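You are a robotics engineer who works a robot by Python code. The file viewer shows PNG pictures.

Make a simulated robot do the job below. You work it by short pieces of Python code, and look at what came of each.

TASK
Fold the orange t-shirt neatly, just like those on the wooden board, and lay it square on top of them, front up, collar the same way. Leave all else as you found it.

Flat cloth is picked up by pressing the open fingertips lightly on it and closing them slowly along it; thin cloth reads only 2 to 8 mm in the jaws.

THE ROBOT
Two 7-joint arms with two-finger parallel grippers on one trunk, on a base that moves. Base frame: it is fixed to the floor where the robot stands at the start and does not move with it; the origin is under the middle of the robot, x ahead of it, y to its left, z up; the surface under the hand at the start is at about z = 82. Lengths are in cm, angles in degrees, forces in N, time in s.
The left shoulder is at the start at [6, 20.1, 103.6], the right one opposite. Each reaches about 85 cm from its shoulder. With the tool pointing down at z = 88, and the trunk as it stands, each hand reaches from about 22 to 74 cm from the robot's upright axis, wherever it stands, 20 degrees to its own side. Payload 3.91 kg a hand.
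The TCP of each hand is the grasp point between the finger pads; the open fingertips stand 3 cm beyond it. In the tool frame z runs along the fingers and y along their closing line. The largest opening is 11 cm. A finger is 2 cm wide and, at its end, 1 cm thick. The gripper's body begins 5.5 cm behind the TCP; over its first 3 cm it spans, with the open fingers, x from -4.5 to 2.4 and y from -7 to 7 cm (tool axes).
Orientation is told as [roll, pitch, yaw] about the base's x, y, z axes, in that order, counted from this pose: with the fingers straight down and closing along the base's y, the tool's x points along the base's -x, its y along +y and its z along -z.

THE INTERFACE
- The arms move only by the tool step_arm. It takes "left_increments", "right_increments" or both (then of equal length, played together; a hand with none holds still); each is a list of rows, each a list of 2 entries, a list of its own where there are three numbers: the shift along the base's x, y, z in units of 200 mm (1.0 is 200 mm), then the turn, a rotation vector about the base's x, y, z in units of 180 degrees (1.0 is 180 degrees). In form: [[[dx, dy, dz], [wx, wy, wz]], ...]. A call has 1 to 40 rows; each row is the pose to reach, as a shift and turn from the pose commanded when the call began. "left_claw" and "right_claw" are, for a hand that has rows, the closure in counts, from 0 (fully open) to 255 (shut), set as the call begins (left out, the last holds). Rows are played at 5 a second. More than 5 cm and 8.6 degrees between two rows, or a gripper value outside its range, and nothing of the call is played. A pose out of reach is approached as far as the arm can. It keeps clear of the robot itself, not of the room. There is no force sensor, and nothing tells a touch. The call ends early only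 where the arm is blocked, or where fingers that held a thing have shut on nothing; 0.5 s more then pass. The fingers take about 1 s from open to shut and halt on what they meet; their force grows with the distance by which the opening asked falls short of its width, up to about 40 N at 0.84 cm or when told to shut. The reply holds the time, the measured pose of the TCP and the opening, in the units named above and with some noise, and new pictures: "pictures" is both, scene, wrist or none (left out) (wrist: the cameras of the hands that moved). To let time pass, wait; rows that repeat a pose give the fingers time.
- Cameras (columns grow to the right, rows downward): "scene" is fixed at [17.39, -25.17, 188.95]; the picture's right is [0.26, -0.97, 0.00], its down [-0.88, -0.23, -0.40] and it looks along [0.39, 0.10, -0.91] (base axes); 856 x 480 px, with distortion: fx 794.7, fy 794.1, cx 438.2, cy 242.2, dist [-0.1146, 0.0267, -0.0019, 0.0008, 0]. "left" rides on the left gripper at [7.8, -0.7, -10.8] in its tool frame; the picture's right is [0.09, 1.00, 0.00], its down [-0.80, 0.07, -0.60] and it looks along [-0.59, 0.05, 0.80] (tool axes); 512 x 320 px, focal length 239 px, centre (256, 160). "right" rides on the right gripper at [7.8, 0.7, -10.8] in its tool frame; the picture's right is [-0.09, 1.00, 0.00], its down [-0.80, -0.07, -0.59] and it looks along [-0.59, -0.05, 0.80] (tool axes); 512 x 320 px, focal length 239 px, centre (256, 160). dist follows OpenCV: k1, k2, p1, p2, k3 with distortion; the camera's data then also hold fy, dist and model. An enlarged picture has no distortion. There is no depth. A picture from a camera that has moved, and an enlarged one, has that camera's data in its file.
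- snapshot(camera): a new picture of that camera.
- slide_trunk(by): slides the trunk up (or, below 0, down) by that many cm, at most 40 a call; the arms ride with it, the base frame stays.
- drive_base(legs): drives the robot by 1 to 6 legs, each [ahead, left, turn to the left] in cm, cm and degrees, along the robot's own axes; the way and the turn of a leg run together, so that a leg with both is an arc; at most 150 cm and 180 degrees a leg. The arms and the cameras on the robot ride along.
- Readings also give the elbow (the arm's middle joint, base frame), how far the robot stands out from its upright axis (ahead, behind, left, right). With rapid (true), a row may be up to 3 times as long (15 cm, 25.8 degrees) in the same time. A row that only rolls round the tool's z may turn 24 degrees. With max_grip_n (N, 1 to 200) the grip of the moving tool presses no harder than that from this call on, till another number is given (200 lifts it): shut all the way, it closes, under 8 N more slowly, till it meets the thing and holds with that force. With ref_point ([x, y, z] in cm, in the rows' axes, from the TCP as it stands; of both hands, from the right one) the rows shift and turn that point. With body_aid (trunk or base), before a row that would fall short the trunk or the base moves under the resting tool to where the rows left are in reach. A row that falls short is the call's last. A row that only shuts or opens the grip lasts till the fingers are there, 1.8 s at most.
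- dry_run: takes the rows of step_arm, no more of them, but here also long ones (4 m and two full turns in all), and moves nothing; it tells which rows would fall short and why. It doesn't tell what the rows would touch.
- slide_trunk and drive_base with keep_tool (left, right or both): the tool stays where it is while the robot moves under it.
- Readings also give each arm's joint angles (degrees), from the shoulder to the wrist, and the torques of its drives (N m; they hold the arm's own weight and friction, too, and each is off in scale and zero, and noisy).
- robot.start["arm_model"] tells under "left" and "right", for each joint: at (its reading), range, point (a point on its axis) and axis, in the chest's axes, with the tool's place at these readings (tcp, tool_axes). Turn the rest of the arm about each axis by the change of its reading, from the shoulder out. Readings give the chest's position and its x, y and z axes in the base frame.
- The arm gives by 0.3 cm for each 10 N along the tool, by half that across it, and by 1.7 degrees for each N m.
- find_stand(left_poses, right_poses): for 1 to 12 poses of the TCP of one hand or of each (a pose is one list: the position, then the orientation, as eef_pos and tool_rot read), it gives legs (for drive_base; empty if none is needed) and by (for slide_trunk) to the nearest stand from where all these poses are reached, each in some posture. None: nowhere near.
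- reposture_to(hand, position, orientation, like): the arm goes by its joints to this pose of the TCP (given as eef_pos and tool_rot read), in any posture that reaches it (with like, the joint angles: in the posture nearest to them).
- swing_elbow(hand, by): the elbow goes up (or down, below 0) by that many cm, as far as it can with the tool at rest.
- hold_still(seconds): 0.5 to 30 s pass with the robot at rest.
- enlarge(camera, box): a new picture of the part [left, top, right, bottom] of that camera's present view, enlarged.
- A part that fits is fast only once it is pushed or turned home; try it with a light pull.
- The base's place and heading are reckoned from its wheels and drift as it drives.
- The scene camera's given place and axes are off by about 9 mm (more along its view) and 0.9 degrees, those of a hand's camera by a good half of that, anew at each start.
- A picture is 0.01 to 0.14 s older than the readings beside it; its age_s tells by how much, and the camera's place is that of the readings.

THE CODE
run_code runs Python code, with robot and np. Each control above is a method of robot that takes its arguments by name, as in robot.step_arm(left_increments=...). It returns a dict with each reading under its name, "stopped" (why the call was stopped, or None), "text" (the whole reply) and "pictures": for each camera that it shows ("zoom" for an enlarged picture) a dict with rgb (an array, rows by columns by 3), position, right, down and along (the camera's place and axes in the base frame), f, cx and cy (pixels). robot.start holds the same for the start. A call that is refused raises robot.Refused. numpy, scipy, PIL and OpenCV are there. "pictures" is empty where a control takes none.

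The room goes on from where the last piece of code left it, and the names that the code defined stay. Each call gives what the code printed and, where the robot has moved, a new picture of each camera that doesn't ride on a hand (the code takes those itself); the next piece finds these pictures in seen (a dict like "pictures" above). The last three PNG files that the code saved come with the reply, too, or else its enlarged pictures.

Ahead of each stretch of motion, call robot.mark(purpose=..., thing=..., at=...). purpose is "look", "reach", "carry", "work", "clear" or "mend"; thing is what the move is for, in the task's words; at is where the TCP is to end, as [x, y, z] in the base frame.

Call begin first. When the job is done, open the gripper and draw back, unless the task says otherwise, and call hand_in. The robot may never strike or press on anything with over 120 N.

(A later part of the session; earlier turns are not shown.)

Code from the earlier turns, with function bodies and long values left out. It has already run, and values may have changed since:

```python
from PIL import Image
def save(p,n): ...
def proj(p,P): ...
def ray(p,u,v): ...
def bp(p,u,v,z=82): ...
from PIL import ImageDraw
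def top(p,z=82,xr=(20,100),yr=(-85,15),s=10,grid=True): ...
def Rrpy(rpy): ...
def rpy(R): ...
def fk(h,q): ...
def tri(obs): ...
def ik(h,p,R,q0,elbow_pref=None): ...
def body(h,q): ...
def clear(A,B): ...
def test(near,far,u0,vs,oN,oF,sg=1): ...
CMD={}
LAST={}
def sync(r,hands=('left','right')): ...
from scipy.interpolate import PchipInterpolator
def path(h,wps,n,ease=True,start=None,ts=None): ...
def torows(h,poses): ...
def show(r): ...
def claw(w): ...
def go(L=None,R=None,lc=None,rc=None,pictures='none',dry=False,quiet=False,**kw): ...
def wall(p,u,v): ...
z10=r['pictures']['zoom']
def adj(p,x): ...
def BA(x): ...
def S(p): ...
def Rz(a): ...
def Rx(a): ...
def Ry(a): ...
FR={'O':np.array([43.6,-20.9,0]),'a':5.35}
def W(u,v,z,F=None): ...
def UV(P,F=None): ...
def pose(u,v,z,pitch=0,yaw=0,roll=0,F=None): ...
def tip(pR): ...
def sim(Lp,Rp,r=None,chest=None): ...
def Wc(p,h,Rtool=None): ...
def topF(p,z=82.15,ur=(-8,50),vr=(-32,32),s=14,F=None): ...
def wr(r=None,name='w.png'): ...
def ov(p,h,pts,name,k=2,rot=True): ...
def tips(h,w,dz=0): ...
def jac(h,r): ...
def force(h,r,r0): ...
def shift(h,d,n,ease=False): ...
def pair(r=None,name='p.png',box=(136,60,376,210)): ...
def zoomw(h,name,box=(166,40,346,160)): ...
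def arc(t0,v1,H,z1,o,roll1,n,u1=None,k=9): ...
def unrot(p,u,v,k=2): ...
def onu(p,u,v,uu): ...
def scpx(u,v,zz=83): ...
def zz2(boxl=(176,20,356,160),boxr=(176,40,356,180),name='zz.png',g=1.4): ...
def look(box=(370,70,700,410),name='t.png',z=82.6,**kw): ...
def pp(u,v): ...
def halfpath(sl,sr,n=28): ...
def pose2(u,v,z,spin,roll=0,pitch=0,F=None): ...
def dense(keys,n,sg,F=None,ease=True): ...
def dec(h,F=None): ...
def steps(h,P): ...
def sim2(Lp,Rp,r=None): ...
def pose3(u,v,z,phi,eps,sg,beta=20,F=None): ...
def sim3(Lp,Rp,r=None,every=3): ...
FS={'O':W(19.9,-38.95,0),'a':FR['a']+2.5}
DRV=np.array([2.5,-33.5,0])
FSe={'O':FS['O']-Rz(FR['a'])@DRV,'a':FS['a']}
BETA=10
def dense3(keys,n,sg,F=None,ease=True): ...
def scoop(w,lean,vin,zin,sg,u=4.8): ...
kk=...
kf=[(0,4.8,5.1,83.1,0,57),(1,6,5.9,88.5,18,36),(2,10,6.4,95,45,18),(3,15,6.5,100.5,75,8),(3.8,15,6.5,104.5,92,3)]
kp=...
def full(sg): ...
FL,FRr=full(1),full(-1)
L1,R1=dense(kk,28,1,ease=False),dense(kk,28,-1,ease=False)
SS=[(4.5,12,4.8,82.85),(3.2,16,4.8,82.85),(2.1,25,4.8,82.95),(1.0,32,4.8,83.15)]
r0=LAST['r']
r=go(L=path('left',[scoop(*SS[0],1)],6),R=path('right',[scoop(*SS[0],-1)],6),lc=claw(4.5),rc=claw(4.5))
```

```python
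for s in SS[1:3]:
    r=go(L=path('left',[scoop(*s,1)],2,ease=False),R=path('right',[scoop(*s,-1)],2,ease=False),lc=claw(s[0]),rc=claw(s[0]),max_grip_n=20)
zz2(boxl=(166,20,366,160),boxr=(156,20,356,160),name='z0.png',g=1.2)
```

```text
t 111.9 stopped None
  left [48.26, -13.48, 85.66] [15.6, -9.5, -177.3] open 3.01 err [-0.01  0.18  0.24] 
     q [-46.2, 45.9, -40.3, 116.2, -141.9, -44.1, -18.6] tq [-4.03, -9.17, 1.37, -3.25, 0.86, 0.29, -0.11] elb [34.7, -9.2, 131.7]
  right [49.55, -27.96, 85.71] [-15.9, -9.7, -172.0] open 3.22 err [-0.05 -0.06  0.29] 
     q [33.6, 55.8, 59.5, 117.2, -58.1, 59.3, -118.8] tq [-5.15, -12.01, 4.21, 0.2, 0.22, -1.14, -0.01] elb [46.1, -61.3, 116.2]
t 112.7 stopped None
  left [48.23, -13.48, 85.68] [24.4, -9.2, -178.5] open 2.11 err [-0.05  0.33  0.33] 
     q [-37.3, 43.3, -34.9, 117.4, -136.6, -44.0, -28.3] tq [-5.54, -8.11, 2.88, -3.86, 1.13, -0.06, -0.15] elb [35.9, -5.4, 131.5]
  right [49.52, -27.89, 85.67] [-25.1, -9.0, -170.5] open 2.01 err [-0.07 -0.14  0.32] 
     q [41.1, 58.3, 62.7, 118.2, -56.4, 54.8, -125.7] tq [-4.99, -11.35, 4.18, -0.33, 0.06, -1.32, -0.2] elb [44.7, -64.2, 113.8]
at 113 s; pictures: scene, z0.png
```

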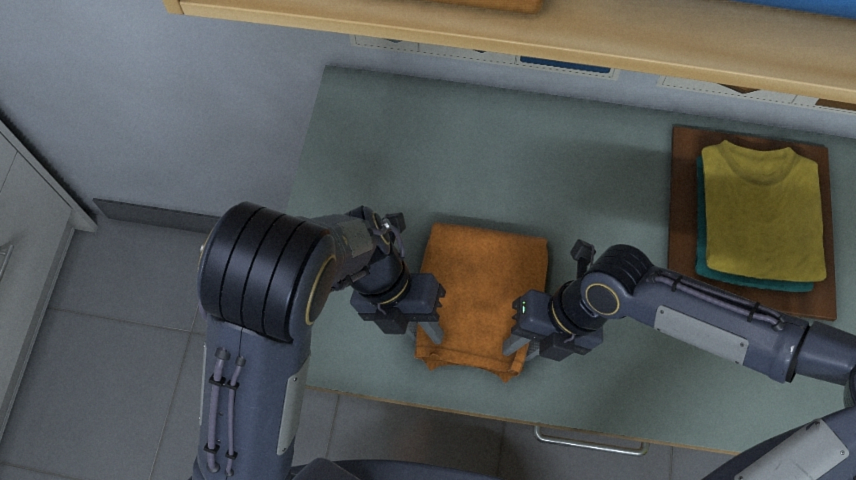

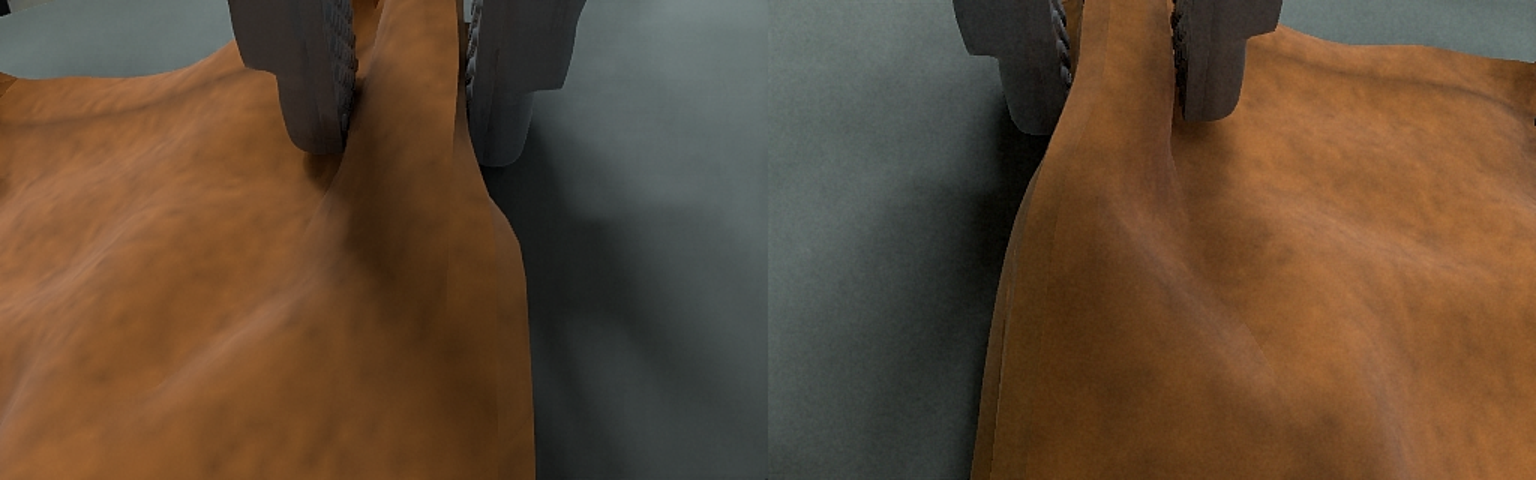

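```python
L=path('left',[scoop(*SS[3],1)],2,ease=False); R=path('right',[scoop(*SS[3],-1)],2,ease=False)
r=go(L=L+L[-1:],R=R+R[-1:],lc=255,rc=255,max_grip_n=20)
t0=UV(tip(CMD['left'])); print(t0)
kf=[(0,t0[0],t0[1],t0[2],0,58),(1,6,5.8,88.5,18,36),(2,10,6.2,95,45,18),(3,15,6.3,100.5,75,8),(3.8,15,6.3,104.5,92,3)]
L3,R3=dense3(kf,24,1),dense3(kf,24,-1); print(steps('left',L3))
robot.mark(purpose='carry',thing='folded orange t-shirt',at=(W(17.3,0,89,FS)).tolist())
r=go(L=L3[:9],R=R3[:9],pictures='wrist'); pair(r); print(UV(tip(CMD['left'])))
z=robot.enlarge(camera='scene',box=[380,200,590,400])['pictures']['zoom']; save(z,'z.png')
```

```text
t 113.9 stopped None
  left [48.28, -14.04, 85.65] [32.4, -8.5, -180.0] open 0.74 err [-0.02 -0.02  0.09] 
     q [-29.8, 42.3, -29.9, 118.1, -131.3, -45.3, -37.4] tq [-3.54, -10.65, 0.49, -2.19, 0.06, -0.07, -0.09] elb [37.0, -2.6, 130.9]
  right [49.44, -27.52, 85.71] [-32.4, -8.5, -169.3] open 0.71 err [-0.13  0.02  0.15] 
     q [46.4, 61.8, 65.5, 118.7, -55.2, 52.6, -130.5] tq [-4.33, -14.11, 4.55, 0.24, 0.12, -0.27, -0.08] elb [43.8, -66.2, 111.1]
[ 4.8         5.22402405 83.05504037]
(np.float64(1.53), np.float64(6.8))
t 116.2 stopped None
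  left [50.79, -12.05, 91.55] [64.4, -29.8, 175.2] open 0.71 err [0.03 0.02 0.04] 
     q [-9.9, 47.5, -24.6, 103.2, -127.7, -83.1, -31.3] tq [-4.5, -13.59, 1.06, -2.75, 0.51, -0.95, -0.13] elb [41.2, 3.7, 126.5]
  right [52.31, -28.94, 91.64] [-64.7, -29.9, -164.5] open 0.68 err [-0.04  0.06  0.13] 
     q [57.6, 77.1, 75.2, 102.7, -27.2, 69.2, -142.5] tq [-4.43, -16.42, 5.67, 1.07, 0.73, 0.31, 0.05] elb [41.2, -69.4, 101.1]
[ 6.85150222  5.94521393 90.39276549]
at 117 s; pictures: scene, p.png, z.png
```

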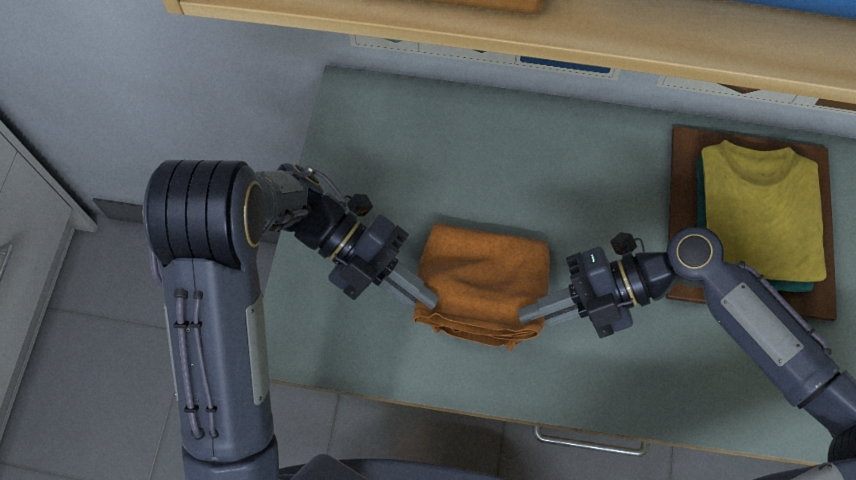

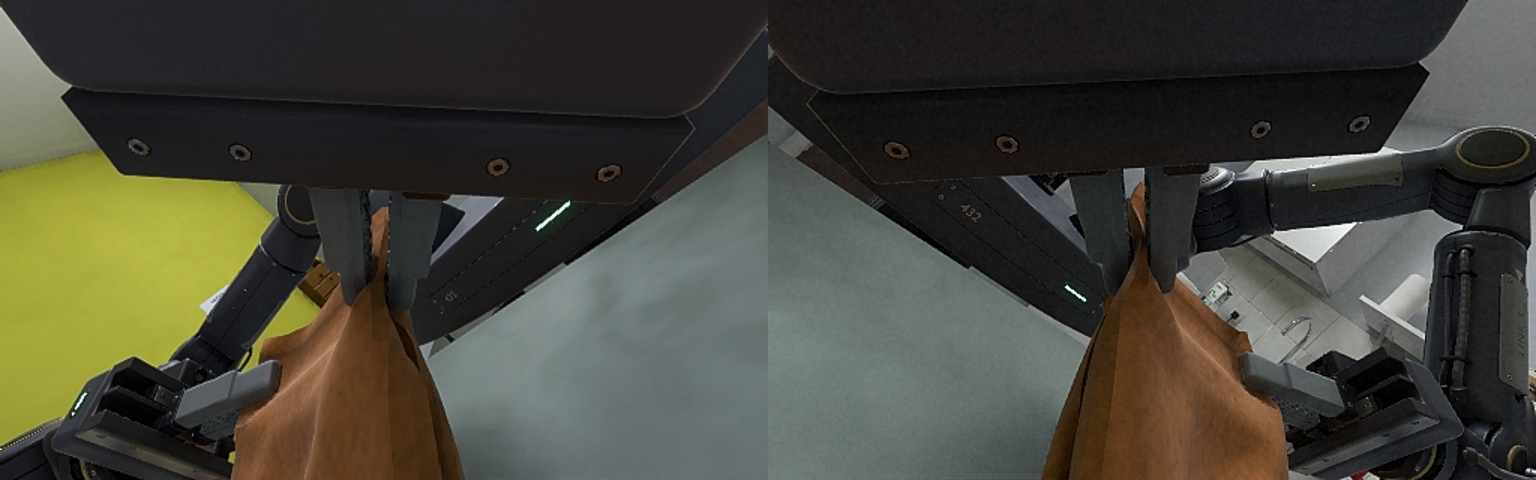

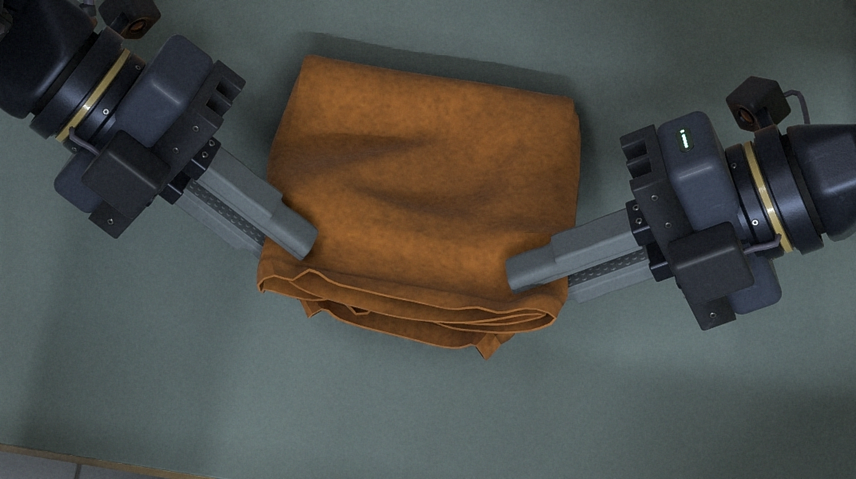

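```python
kf2=[(0,6.85,5.95,90.4,25.5,30.5),(1,10.3,5.9,95.3,46,18),(2,14.5,5.9,100.5,75,8),(2.9,14,5.9,104.8,92,3)]
e=Rz(FR['a']).T@CMD['left'][1]; be=np.radians(BETA); t=-np.cos(be)*e[:,0]+np.sin(be)*e[:,2]; a_=-np.sin(be)*e[:,0]-np.cos(be)*e[:,2]
ph=np.degrees(np.arctan2(t[2],-t[0])); ep=np.degrees(np.arccos(a_[1])); print(ph,ep)
kf2[0]=(0,*UV(tip(CMD['left'])),ph,ep)
L3,R3=dense3(kf2,15,1),dense3(kf2,15,-1); print(steps('left',L3))
d=go(L=L3,R=R3,dry=True); sim3(L3,R3,every=5); assert 'every row' in d['text']
r=go(L=L3,R=R3,pictures='wrist'); pair(r)
z=robot.enlarge(camera='scene',box=[380,150,620,380])['pictures']['zoom']; save(z,'z.png')
```

```text
25.189238700451984 30.03220125549267
(np.float64(1.66), np.float64(8.3))
DRY every row is in reach
4 10.5 l e0.0 q[-5, 51, -22, 96, -121, -96, -16] elb[2, 26, 124] wr[18, 28, 98] cam[20, 17, 91] low89.1 | r e0.0 q[57, 81, 76, 95, -15, 72, -135] elb[-6, -47, 99] wr[18, -28, 98] cam[20, -17, 91] low89.1
9 10.7 l e0.0 q[-2, 51, -20, 95, -105, -104, 19] elb[2, 28, 124] wr[18, 29, 98] cam[18, 18, 91] low95.2 | r e0.0 q[57, 80, 75, 94, 3, 64, -111] elb[-7, -47, 99] wr[18, -29, 98] cam[18, -18, 91] low95.2
14 10.7 l e0.0 q[-4, 43, -21, 103, -99, -101, 34] elb[-1, 28, 127] wr[15, 29, 101] cam[14, 18, 95] low100.2 | r e0.0 q[61, 74, 77, 102, 12, 54, -99] elb[-9, -49, 102] wr[15, -29, 101] cam[14, -18, 95] low100.2
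t 120.6 stopped None
  left [56.91, -11.19, 104.21] [-168.6, -79.7, 80.8] open 0.68 err [ 0.03 -0.04 -0.06] 
     q [1.4, 42.1, -13.9, 103.2, -102.4, -97.5, 35.2] tq [-3.97, -14.5, 2.01, -3.61, 0.77, -1.15, -0.02] elb [38.9, 8.8, 126.9]
  right [58.43, -28.71, 104.35] [168.7, -79.5, -70.5] open 0.68 err [-0.11  0.06  0.08] 
     q [61.5, 74.1, 77.1, 102.7, 12.4, 53.9, -99.5] tq [-3.83, -16.18, 5.68, 0.9, 0.76, 0.35, 0.11] elb [39.2, -70.9, 102.4]
at 121 s; pictures: scene, p.png, z.png
```

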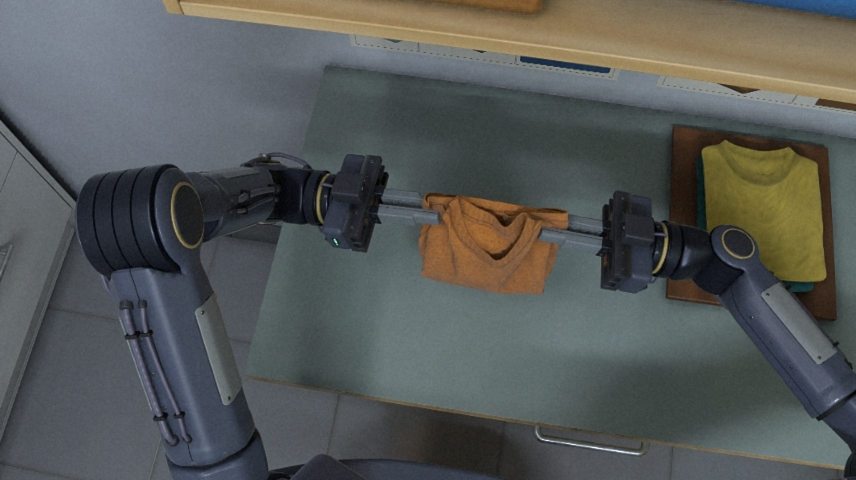

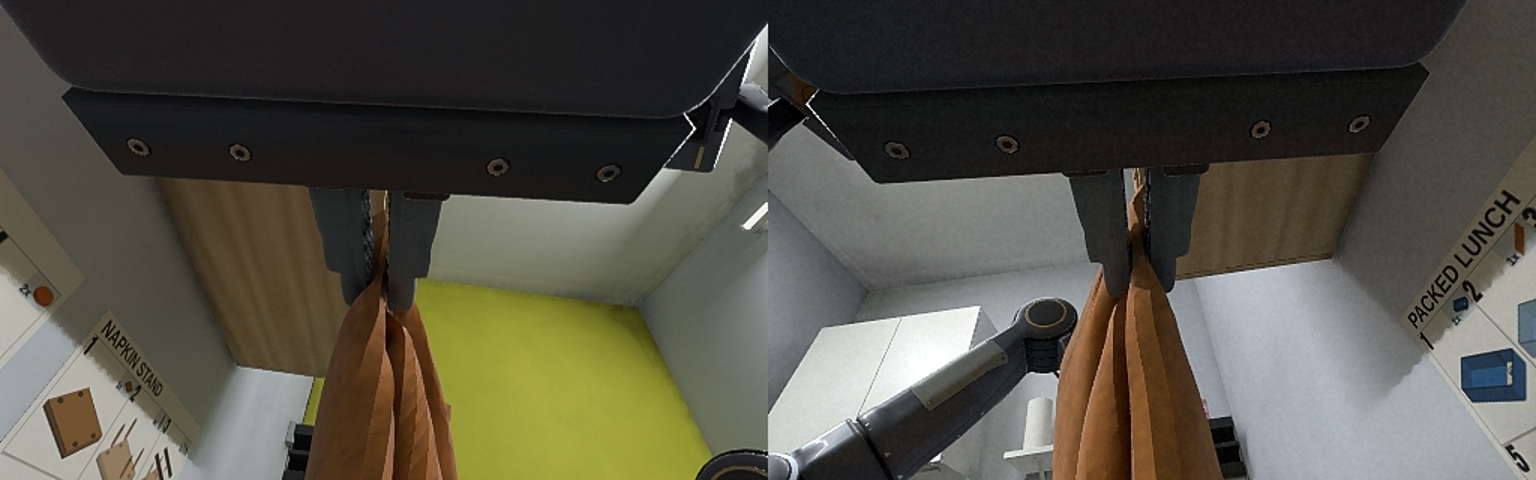

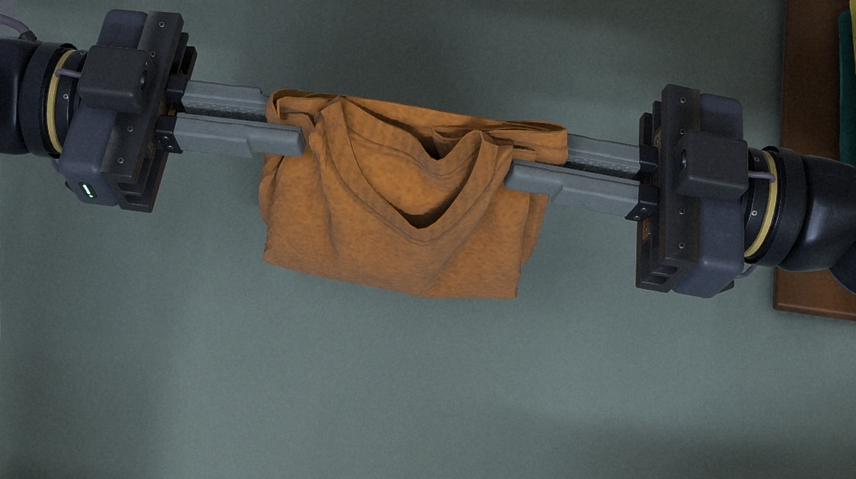

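```python
def camat(pos,rot,ref,refpose):
    R=Rrpy(rot); p0,Rr=refpose; M=R@Rr.T; q=dict(ref); q['position']=np.array(pos)+M@(ref['position']-p0)
    for k_ in('right','down','along'): q[k_]=M@ref[k_]
    return q
rr=LAST['r']; cam=camat([67.42,-10.83,102.48],[21.6,-40.8,-108.8],LAST['left'],(np.array(rr['left_eef_pos']),Rrpy(rr['left_tool_rot'])))
print('green corner',bp(cam,*pp(475,248),82).round(1))
for zz in(70,75):
    print(zz,{n:bp(cam,*pp(*uv),zz).round(0)[:2].tolist() for n,uv in dict(edge1=(490,254),edge2=(688,207),box1=(548,230),box2=(600,219),foil=(470,244)).items()})
```

```text
green corner [ 46.9 -89.2  82. ]
70 {'edge1': [34.0, -124.0], 'edge2': [-40.0, -128.0], 'box1': [6.0, -140.0], 'box2': [-15.0, -139.0], 'foil': [36.0, -146.0]}
75 {'edge1': [39.0, -106.0], 'edge2': [-25.0, -109.0], 'box1': [14.0, -120.0], 'box2': [-3.0, -119.0], 'foil': [41.0, -125.0]}
at 121 s; pictures: none, as the robot has not moved
```

```python
robot.mark(purpose='carry',thing='folded orange t-shirt to the stack on the wooden board',at=(W(17.3,0,89,FS)).tolist())
r=robot.drive_base(legs=[[2.0,-33.5,0]]); sync(r); LAST['r']=r; print(r['text'])
for h in('left','right'): print(h,UV(tip(CMD[h]),FS).round(2))
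z=robot.enlarge(camera='scene',box=[556,110,856,380])['pictures']['zoom']; save(z,'z.png'); pair()
```

```text
time: 123.2
left_eef_pos: [62.18, -44.97, 104.24]
left_tool_rot: [-168.9, -79.6, 81.1]
left_opening: 0.68
left_joint angles: [1.5, 42.1, -13.9, 103.3, -102.5, -97.7, 35.1]
left_joint torques: [-5.16, -14.52, 2.08, -3.12, 0.8, -0.98, -0.02]
left_elbow: [44.2, -25.1, 126.9]
right_eef_pos: [63.74, -62.5, 104.31]
right_tool_rot: [168.7, -79.6, -70.5]
right_opening: 0.68
right_joint angles: [61.3, 74.2, 77.0, 102.6, 12.4, 54.0, -99.5]
right_joint torques: [-3.54, -15.56, 5.99, 0.26, 0.74, 0.59, 0.04]
right_elbow: [44.5, -104.8, 102.4]
trunk travel left (down, up): [-48.0, 11.0]
robot x, y, heading: [18.24, -56.9, 5.2]
stands out: [51.0, 29.0, 35.0, 57.0]
chest position: [18.59, -56.85, 103.53]
chest axes: [[0.9957, 0.0928, -0.0022], [-0.0928, 0.9957, -0.0001], [0.0022, 0.0003, 1.0]]
left [ -3.33  10.84 104.77]
right [ -3.9   -0.85 104.84]
at 123 s; pictures: scene, z.png, p.png
```

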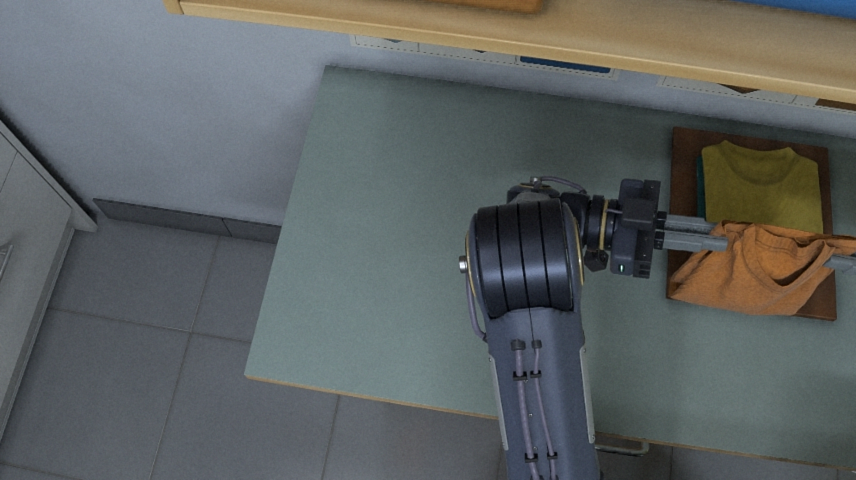

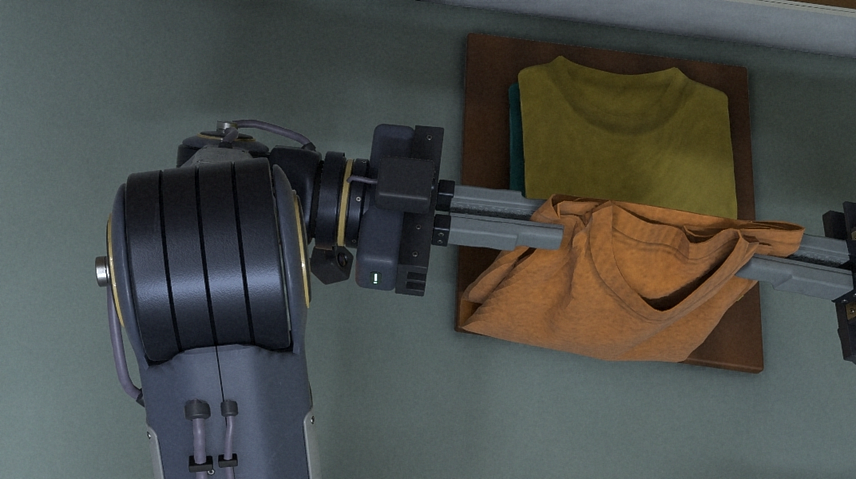

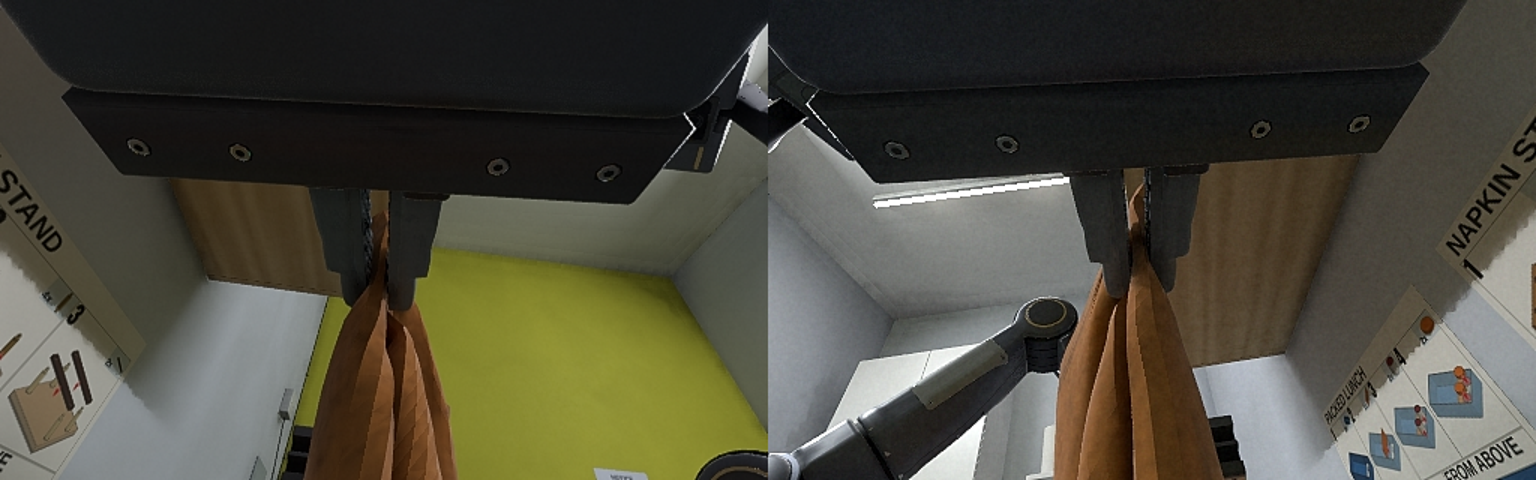

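```python
zb=robot.enlarge(camera='scene',box=[380,150,620,380])['pictures']['zoom']
def nearfinger(pos,rot):
    R=Rrpy(rot); ys=1 if (R[:,1]@Rz(FR['a'])[:,0])<0 else -1
    return np.array(pos)+R@[-0.6,ys*0.75,3]
for lab,Z,items in (('before',zb,[([56.91,-11.19,104.21],[-168.6,-79.7,80.8],(304,141)),([58.43,-28.71,104.35],[168.7,-79.5,-70.5],(506,175))]),
                    ('after',z,[([62.18,-44.97,104.24],[-168.9,-79.6,81.1],(562,236)),([63.74,-62.5,104.31],[168.7,-79.6,-70.5],(738,266))])):
    for pos,rot,uv in items:
        P=nearfinger(pos,rot); print(lab,'seen-told',(UV(bp(S(Z),*uv,P[2]))-UV(P)).round(2))
im=Image.fromarray(z['rgb']).resize((1712,958),Image.BICUBIC); d=ImageDraw.Draw(im)
for h in('left','right'):
    p,R=CMD[h]
    for y in(-1.25,-.35,.35,1.25):
        for zz in (3,-5.5):
            u,v=(proj(S(z),p+R@[-1,y,zz])+.5)*2; d.ellipse([u-3,v-3,u+3,v+3],fill='cyan')
for P in [(0,8.6),(0,-8.6),(21.7,4.9),(21.7,-4.9),(19.4,8.7),(19.4,-8.7)]:
    u,v=(proj(S(z),W(*P,87.0,FS))+.5)*2; d.ellipse([u-3,v-3,u+3,v+3],fill='red')
im.crop((800,50,1712,780)).save('o.png')
print('bottom corners',UV(bp(S(z),462,324,87.5),FS).round(1),UV(bp(S(z),685,361,87.5),FS).round(1))
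```

```text
before seen-told [-0.35 -0.44  0.  ]
before seen-told [-0.53  0.1   0.  ]
after seen-told [-0.23  0.5   0.  ]
after seen-told [-0.47  1.09  0.  ]
bottom corners [-4.2 13.5 87.5] [-5.1 -3.7 87.5]
at 123 s; pictures: o.png
```

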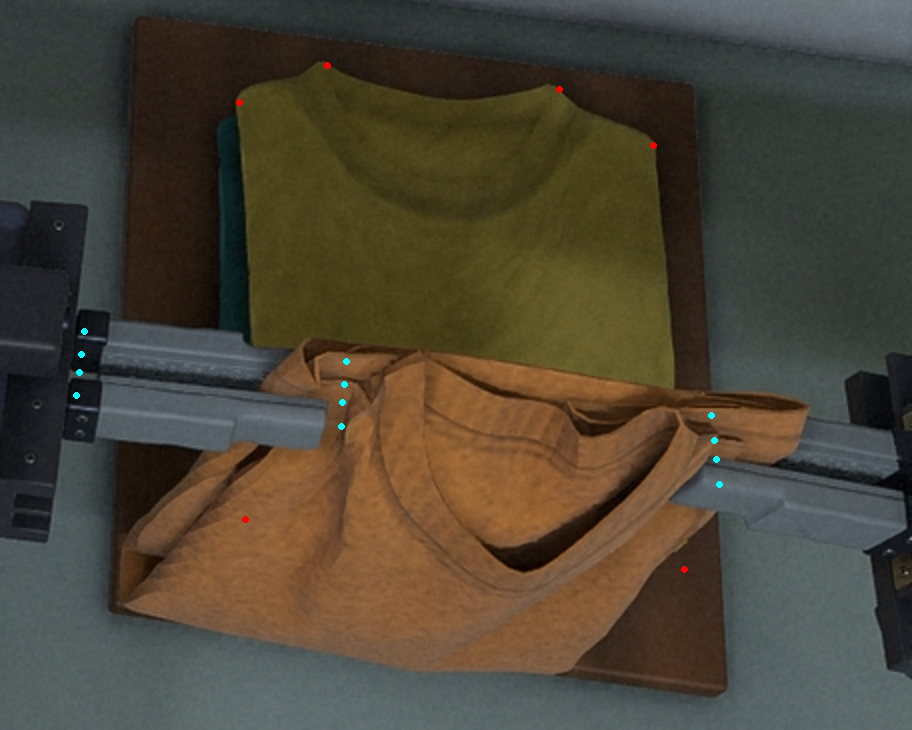

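```python
FSc={'O':W(0.2,-0.6,0,FS),'a':FS['a']}
kp=[(0,-3.2,5.9,104.0,94,2),(1,2.5,5.9,103.3,110,-2),(2,9.5,5.9,99.6,133,-8),(3,14.8,5.9,94.2,158,-15),(3.8,17.4,5.9,89.2,178,-20)]
LP={}
for h,sg in(('left',1),('right',-1)):
    a0=path(h,[pose3(*kp[0][1:],sg,BETA,FSc)],6); LP[h]=a0+dense3(kp,24,sg,FSc)
print(steps('left',LP['left']))
d=go(L=LP['left'],R=LP['right'],dry=True); sim3(LP['left'],LP['right'],every=6); assert 'every row' in d['text']
robot.mark(purpose='carry',thing='folded orange t-shirt onto the stack',at=LP['right'][-1][0].tolist())
r=go(L=LP['left'][:23],R=LP['right'][:23],pictures='wrist'); pair(r); print(UV(tip(CMD['left']),FSc))
z=robot.enlarge(camera='scene',box=[626,110,856,340])['pictures']['zoom']; save(z,'z.png')
```

```text
(np.float64(1.61), np.float64(5.2))
DRY every row is in reach
5 10.7 l e0.0 q[-3, 44, -11, 107, -94, -90, 33] elb[1, -6, 127] wr[16, -11, 100] cam[16, -22, 94] low99.1 | r e0.0 q[64, 73, 76, 95, 12, 66, -97] elb[-8, -84, 103] wr[19, -69, 100] cam[17, -58, 94] low99.1
11 10.7 l e0.0 q[-3, 46, -11, 102, -90, -87, 46] elb[2, -6, 126] wr[18, -11, 100] cam[17, -22, 94] low97.5 | r e0.0 q[60, 72, 73, 89, 15, 63, -88] elb[-6, -83, 104] wr[21, -69, 100] cam[19, -58, 94] low97.5
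17 10.7 l e0.0 q[-4, 52, -13, 91, -86, -78, 75] elb[4, -7, 124] wr[23, -11, 99] cam[20, -21, 93] low93.1 | r e0.0 q[51, 70, 63, 79, 19, 59, -67] elb[-2, -80, 106] wr[25, -68, 99] cam[22, -58, 93] low93.1
23 10.6 l e0.0 q[-6, 59, -17, 78, -90, -68, 110] elb[6, -10, 121] wr[28, -11, 98] cam[24, -22, 93] low88.2 | r e0.0 q[39, 68, 48, 65, 19, 59, -40] elb[2, -76, 108] wr[30, -67, 98] cam[25, -57, 93] low88.2
29 10.5 l e0.0 q[-7, 67, -22, 65, -97, -68, 137] elb[8, -12, 117] wr[32, -11, 97] cam[27, -22, 93] low85.2 | r e0.0 q[29, 72, 38, 51, 16, 67, -20] elb[6, -72, 108] wr[34, -67, 97] cam[28, -57, 93] low85.2
t 128.5 stopped None
  left [79.54, -48.38, 95.28] [-80.6, -27.2, 18.8] open 0.68 err [ 0.01 -0.13 -0.09] 
     q [-5.1, 57.4, -15.0, 80.8, -89.3, -68.6, 104.0] tq [-5.06, -18.73, 1.35, -4.73, 0.9, -0.69, -0.06] elb [50.3, -29.8, 121.49]
  right [81.89, -65.59, 95.36] [80.7, -27.2, -2.9] open 0.68 err [-0.03  0.02 -0.01] 
     q [40.6, 67.8, 50.3, 67.9, 19.8, 58.2, -44.8] tq [-5.43, -22.24, 5.14, -2.72, 0.59, 0.47, 0.17] elb [52.0, -97.6, 108.6]
[14.26878199  5.9        94.93291635]
at 129 s; pictures: scene, p.png, z.png
```

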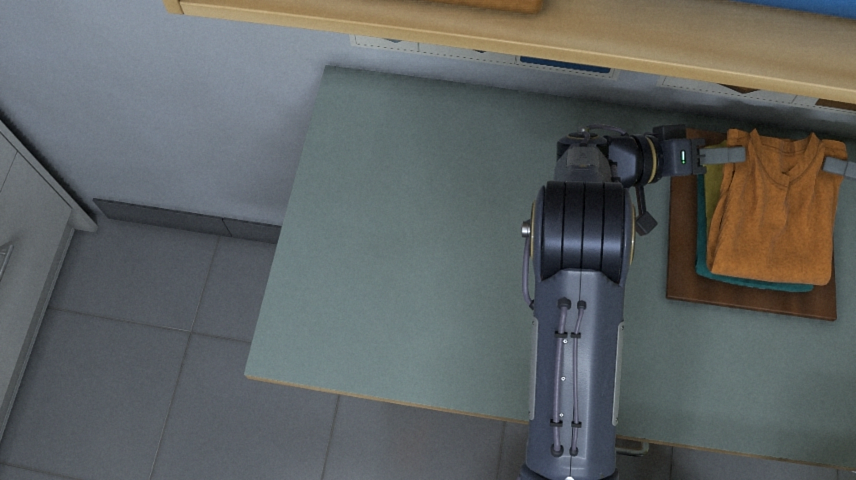

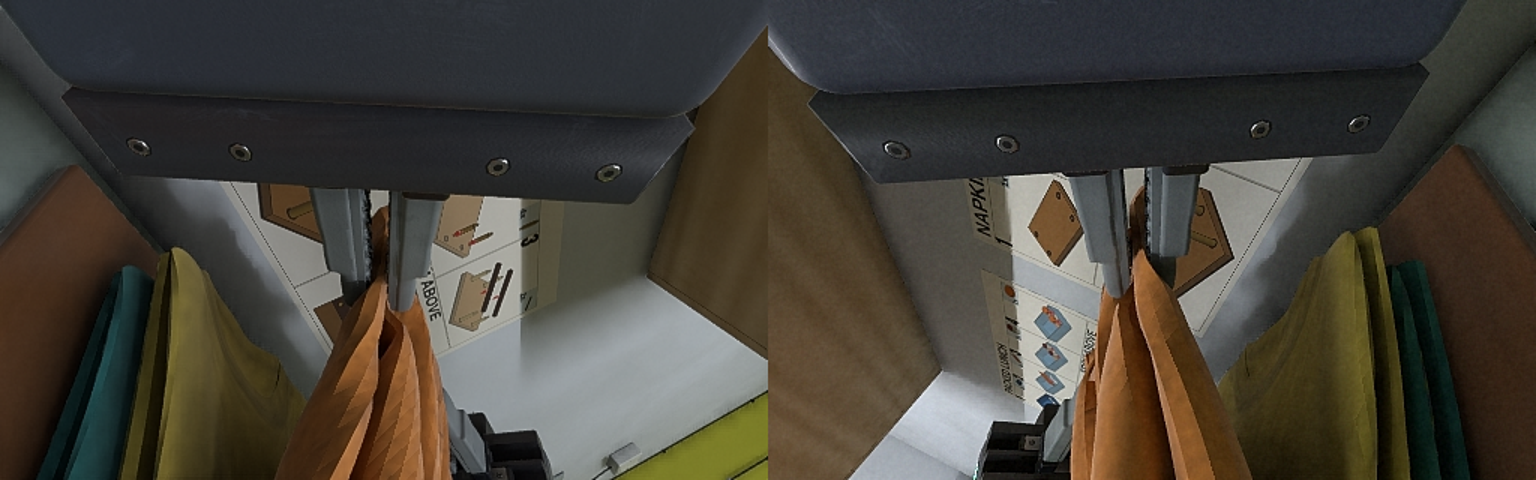

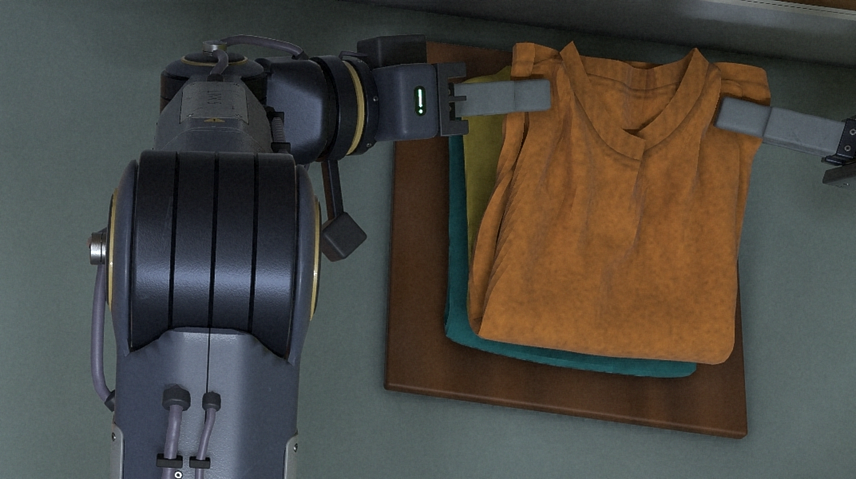

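```python
def told2scene(p):
    q=dict(p); q['position']=p['position']-(FSc['O']-FS['O']); return q
LL=told2scene(Wc(LAST['left'],'left')); RR=told2scene(Wc(LAST['right'],'right'))
for n,cam_,w_,s_ in(('shL',LL,(176,248),(350,68)),('shR',RR,(1346,232),(662,100)),('teal L',LL,(146,266),(337,87))):
    P,e=tri([(S(z10),*s_),(cam_,*pp(*w_))]); print(n,np.round(UV(P,FS),2),e)
for uv in[(480,337),(728,360),(600,356)]: print('orange near edge',[UV(bp(S(z),*uv,q),FS).round(1).tolist() for q in(88.5,89.5)])
for uv in[(469,315),(741,250)]: print('orange side',[UV(bp(S(z),*uv,q),FS).round(1).tolist() for q in(87.8,90)])
```

```text
shL [19.79  8.38 86.74] [[3.4, 2.4], [1.3, 3.1]]
shR [19.82 -8.81 86.87] [[-0.8, 0.6], [0.2, 0.6]]
teal L [19.09  8.66 85.54] [[5.3, 4.1], [2.0, 5.2]]
orange near edge [[-0.7, 8.0, 88.5], [-1.2, 8.3, 89.5]]
orange near edge [[-0.4, -8.3, 88.5], [-0.8, -7.8, 89.5]]
orange near edge [[-1.1, 0.1, 88.5], [-1.6, 0.5, 89.5]]
orange side [[1.1, 8.5, 87.8], [0.1, 9.2, 90.0]]
orange side [[8.3, -10.1, 87.8], [7.1, -9.1, 90.0]]
at 129 s; pictures: none, as the robot has not moved
```

```python
fin={h:path(h,[pose3(16.5,5.9,91.3,170,-18,sg,BETA,FSc),pose3(17.6,5.9,88.7,179,-20,sg,BETA,FSc)],8) for h,sg in(('left',1),('right',-1))}
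r=go(L=fin['left'],R=fin['right'],pictures='wrist'); pair(r)
def lookS(name='t.png',zz=88.7):
    p=robot.enlarge(camera='scene',box=[646,110,856,330])['pictures']['zoom']; LAST['zs']=p; save(p,'z.png')
    im=topF(S(p),z=zz,ur=(-7,28),vr=(-16,16),s=24,F=FS); d=ImageDraw.Draw(im)
    pts=[UV(bp(S(z10),u,v,87.0),FS) for u,v in [(349,68),(412,44),(500,72),(587,61),(663,100),(675,255),(688,410),(520,410),(362,376),(357,220),(349,68)]]
    d.line([((16-q[1])*24,(28-q[0])*24) for q in pts],fill='yellow'); im.save(name); return p
lookS()
```

```text
t 131.1 stopped None
  left [83.09, -48.01, 89.65] [-70.4, -4.3, 17.1] open 0.65 err [ 0.01 -0.16 -0.05] 
     q [-6.5, 67.2, -20.7, 64.5, -98.7, -68.1, 138.0] tq [-5.59, -19.99, 0.4, -5.29, 0.77, -0.36, -0.02] elb [53.2, -32.2, 117.1]
  right [85.39, -65.03, 89.64] [70.6, -4.1, -1.3] open 0.65 err [-0.06  0.   -0.06] 
     q [28.7, 72.4, 37.0, 49.9, 16.9, 67.5, -19.8] tq [-5.38, -23.84, 3.88, -3.65, 0.45, 0.08, 0.11] elb [56.0, -91.7, 107.8]
at 132 s; pictures: scene, p.png, z.png, t.png
```

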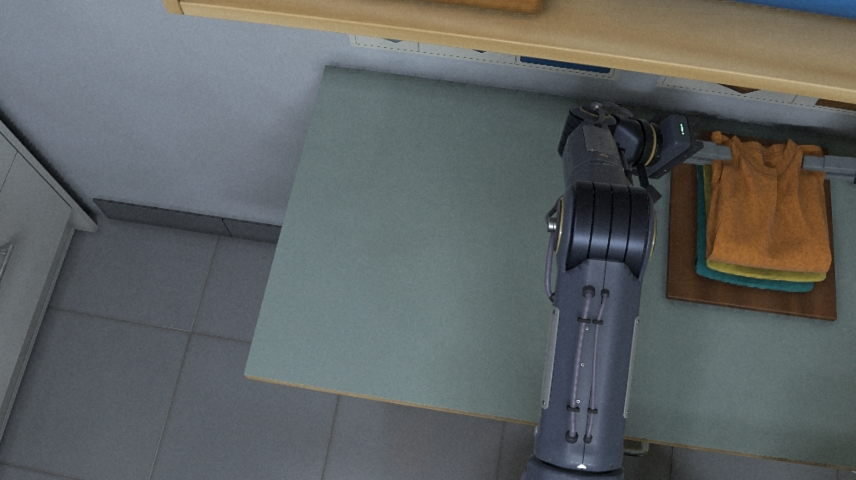

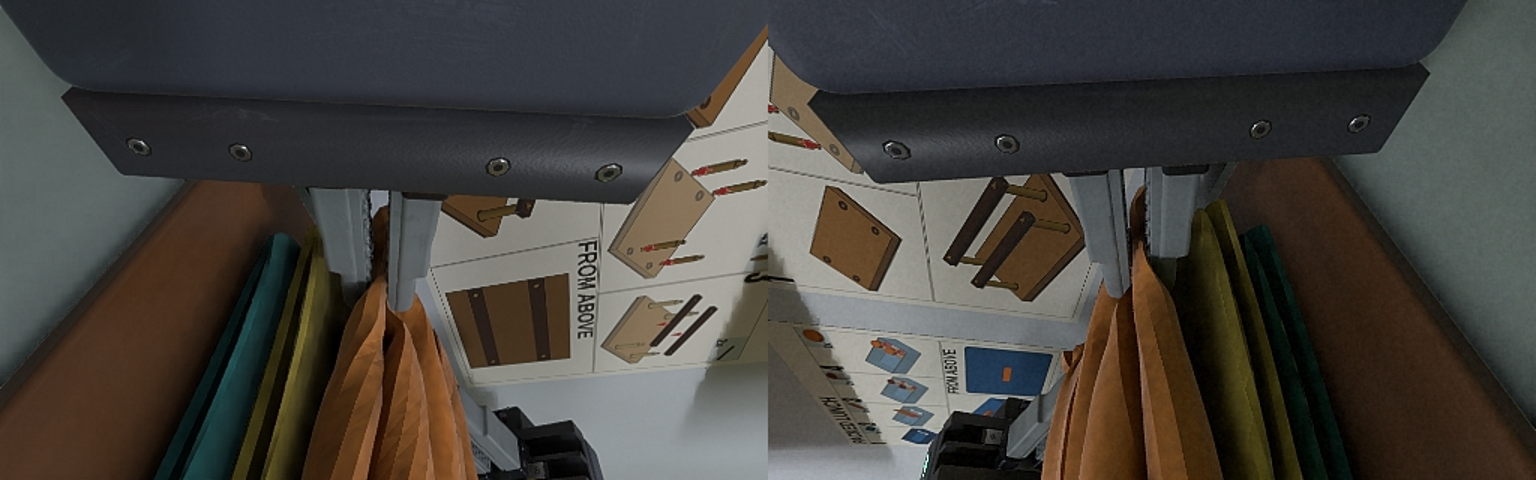

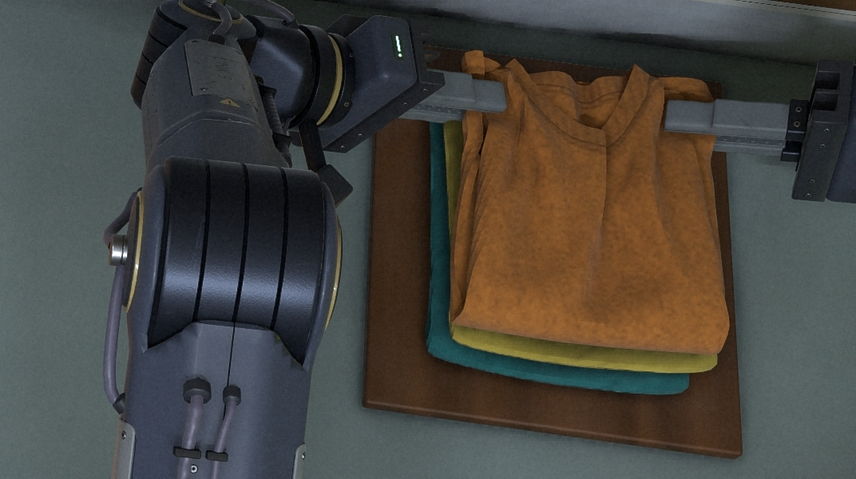

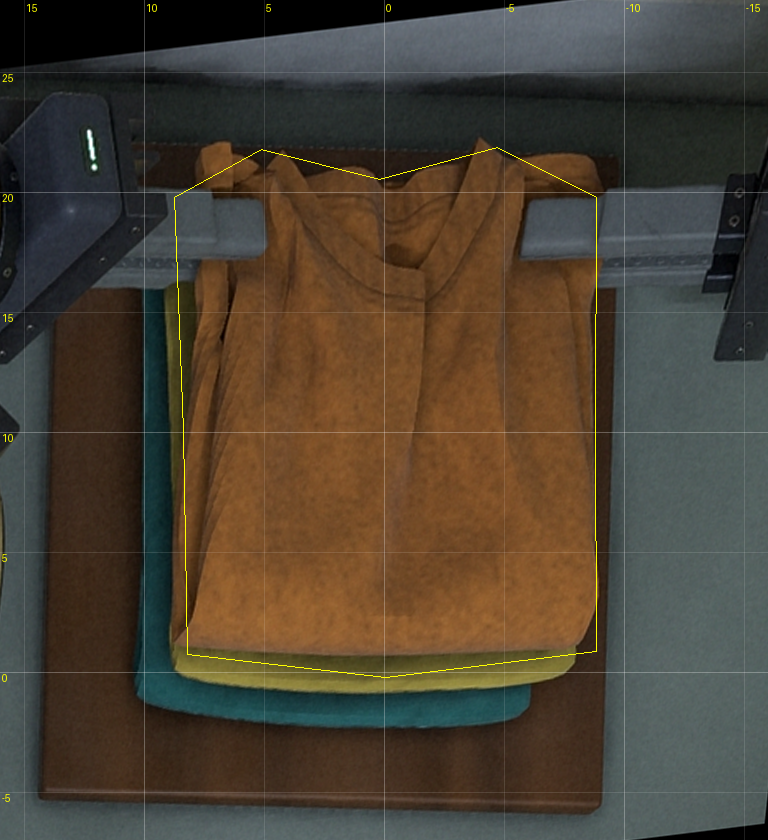

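```python
rel={}
for h,sg in(('left',1),('right',-1)):
    a0=path(h,[pose3(17.6,5.75,89.3,179,-20,sg,BETA,FSc)],3,ease=False)
    rel[h]=a0+path(h,[pose3(17.3,8.3,89.5,179,-20,sg,BETA,FSc),pose3(17.0,10.8,90.3,179,-24,sg,BETA,FSc),pose3(16.5,12,93,179,-36,sg,BETA,FSc)],10,start=a0[-1])
robot.mark(purpose='clear',thing='folded orange t-shirt on the stack',at=rel['right'][-1][0].tolist())
r=go(L=rel['left'],R=rel['right'],lc=claw(2.2),rc=claw(2.2),pictures='wrist'); pair(r); lookS()
```

```text
t 134.8 stopped None
  left [81.17, -42.37, 94.73] [-54.4, -6.8, 15.8] open 2.17 err [-0.02 -0.03  0.  ] 
     q [-13.2, 55.9, -31.7, 69.3, -111.4, -67.3, 146.7] tq [-6.46, -17.86, 0.44, -5.87, 0.83, -0.36, -0.09] elb [49.5, -33.2, 123.6]
  right [85.12, -70.94, 94.71] [54.7, -6.9, -0.4] open 2.17 err [-0.01 -0.09 -0.02] 
     q [27.2, 59.2, 30.7, 52.7, 9.9, 69.3, -14.0] tq [-6.98, -22.51, 3.91, -4.17, 0.53, 0.44, -0.03] elb [53.6, -92.3, 115.2]
at 135 s; pictures: scene, p.png, z.png, t.png
```

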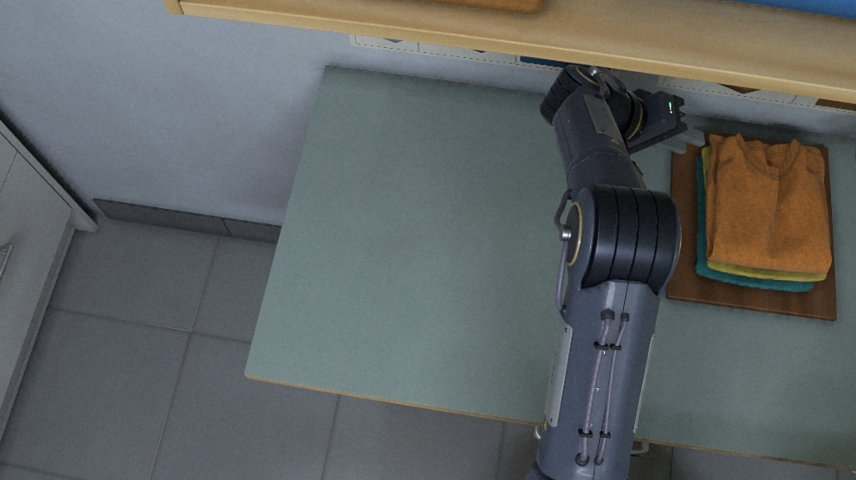

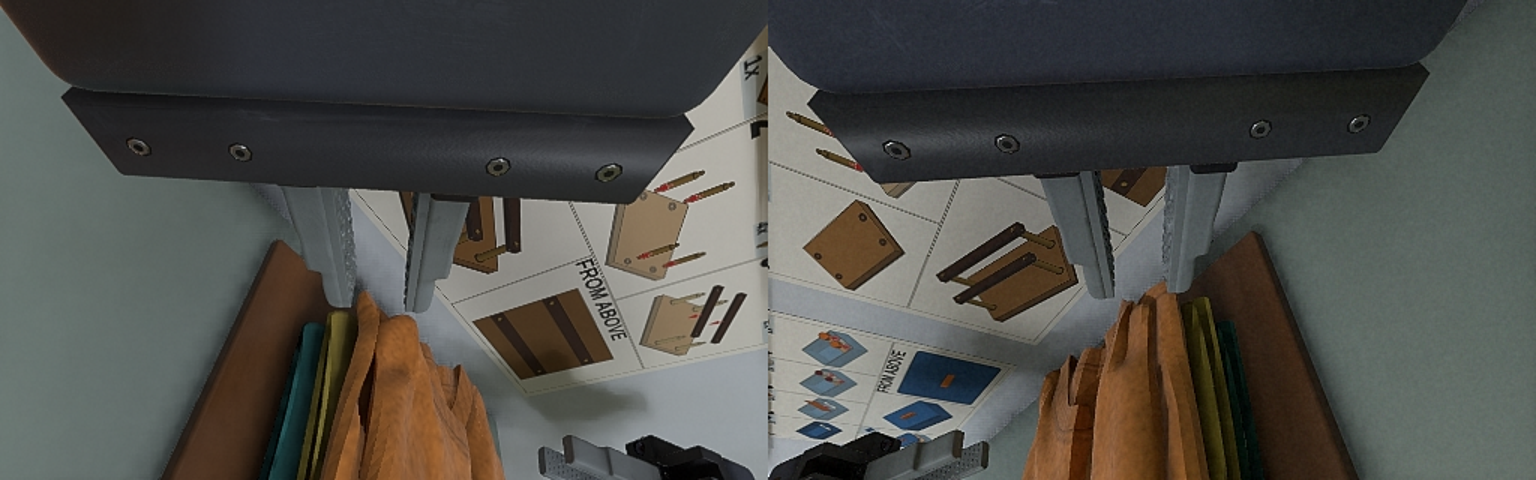

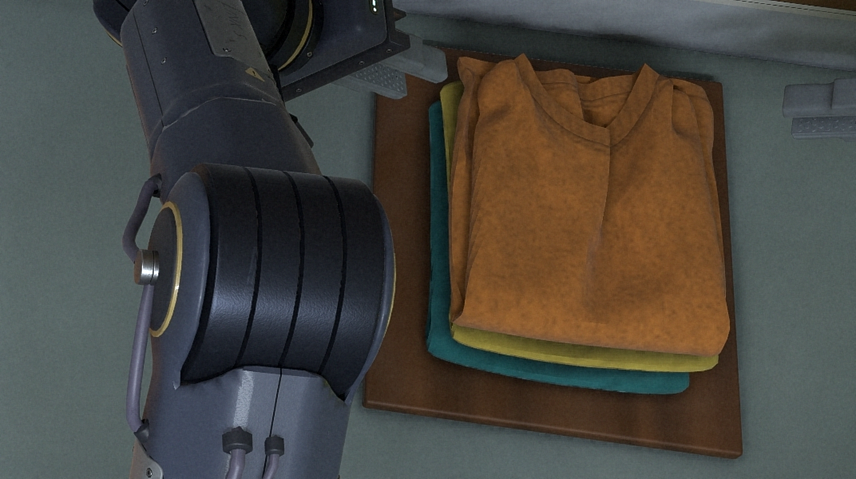

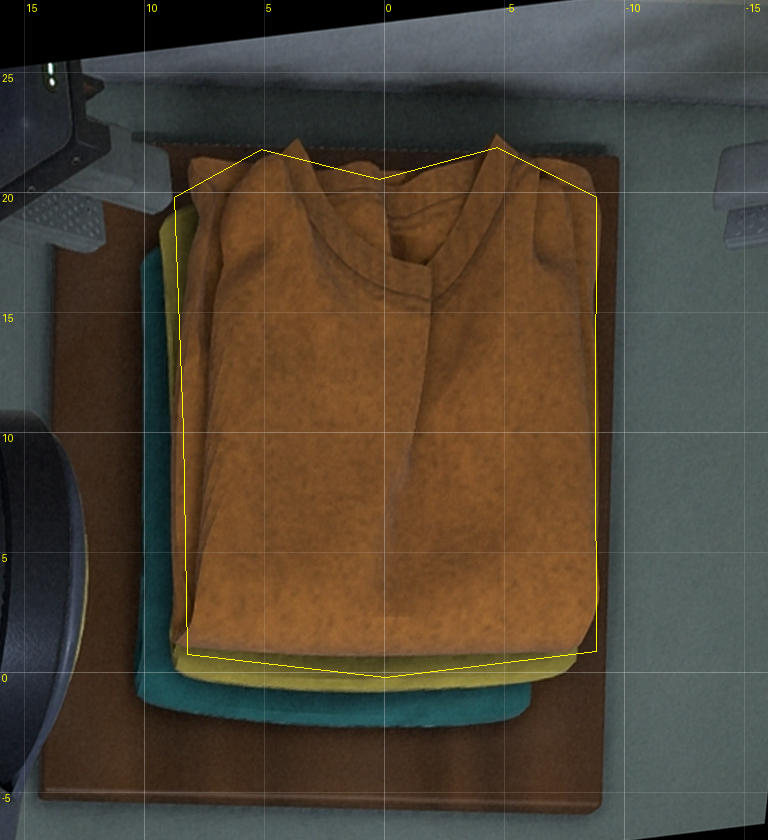

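```python
pl=robot.enlarge(camera='left',box=[150,0,330,140])['pictures']['zoom']; pr=robot.enlarge(camera='right',box=[186,0,366,140])['pictures']['zoom']
for p,n in((pl,'left'),(pr,'right')): Image.fromarray(np.clip(p['rgb']*1.5,0,255).astype('uint8')).rotate(180).resize((1024,640),Image.BICUBIC).save(n+'.png')
zs=robot.enlarge(camera='scene',box=[690,120,840,220])['pictures']['zoom']; Image.fromarray(np.clip(zs['rgb']*1.4,0,255).astype('uint8')).save('z.png')
```

```text
at 135 s; pictures: left.png, right.png, z.png
```

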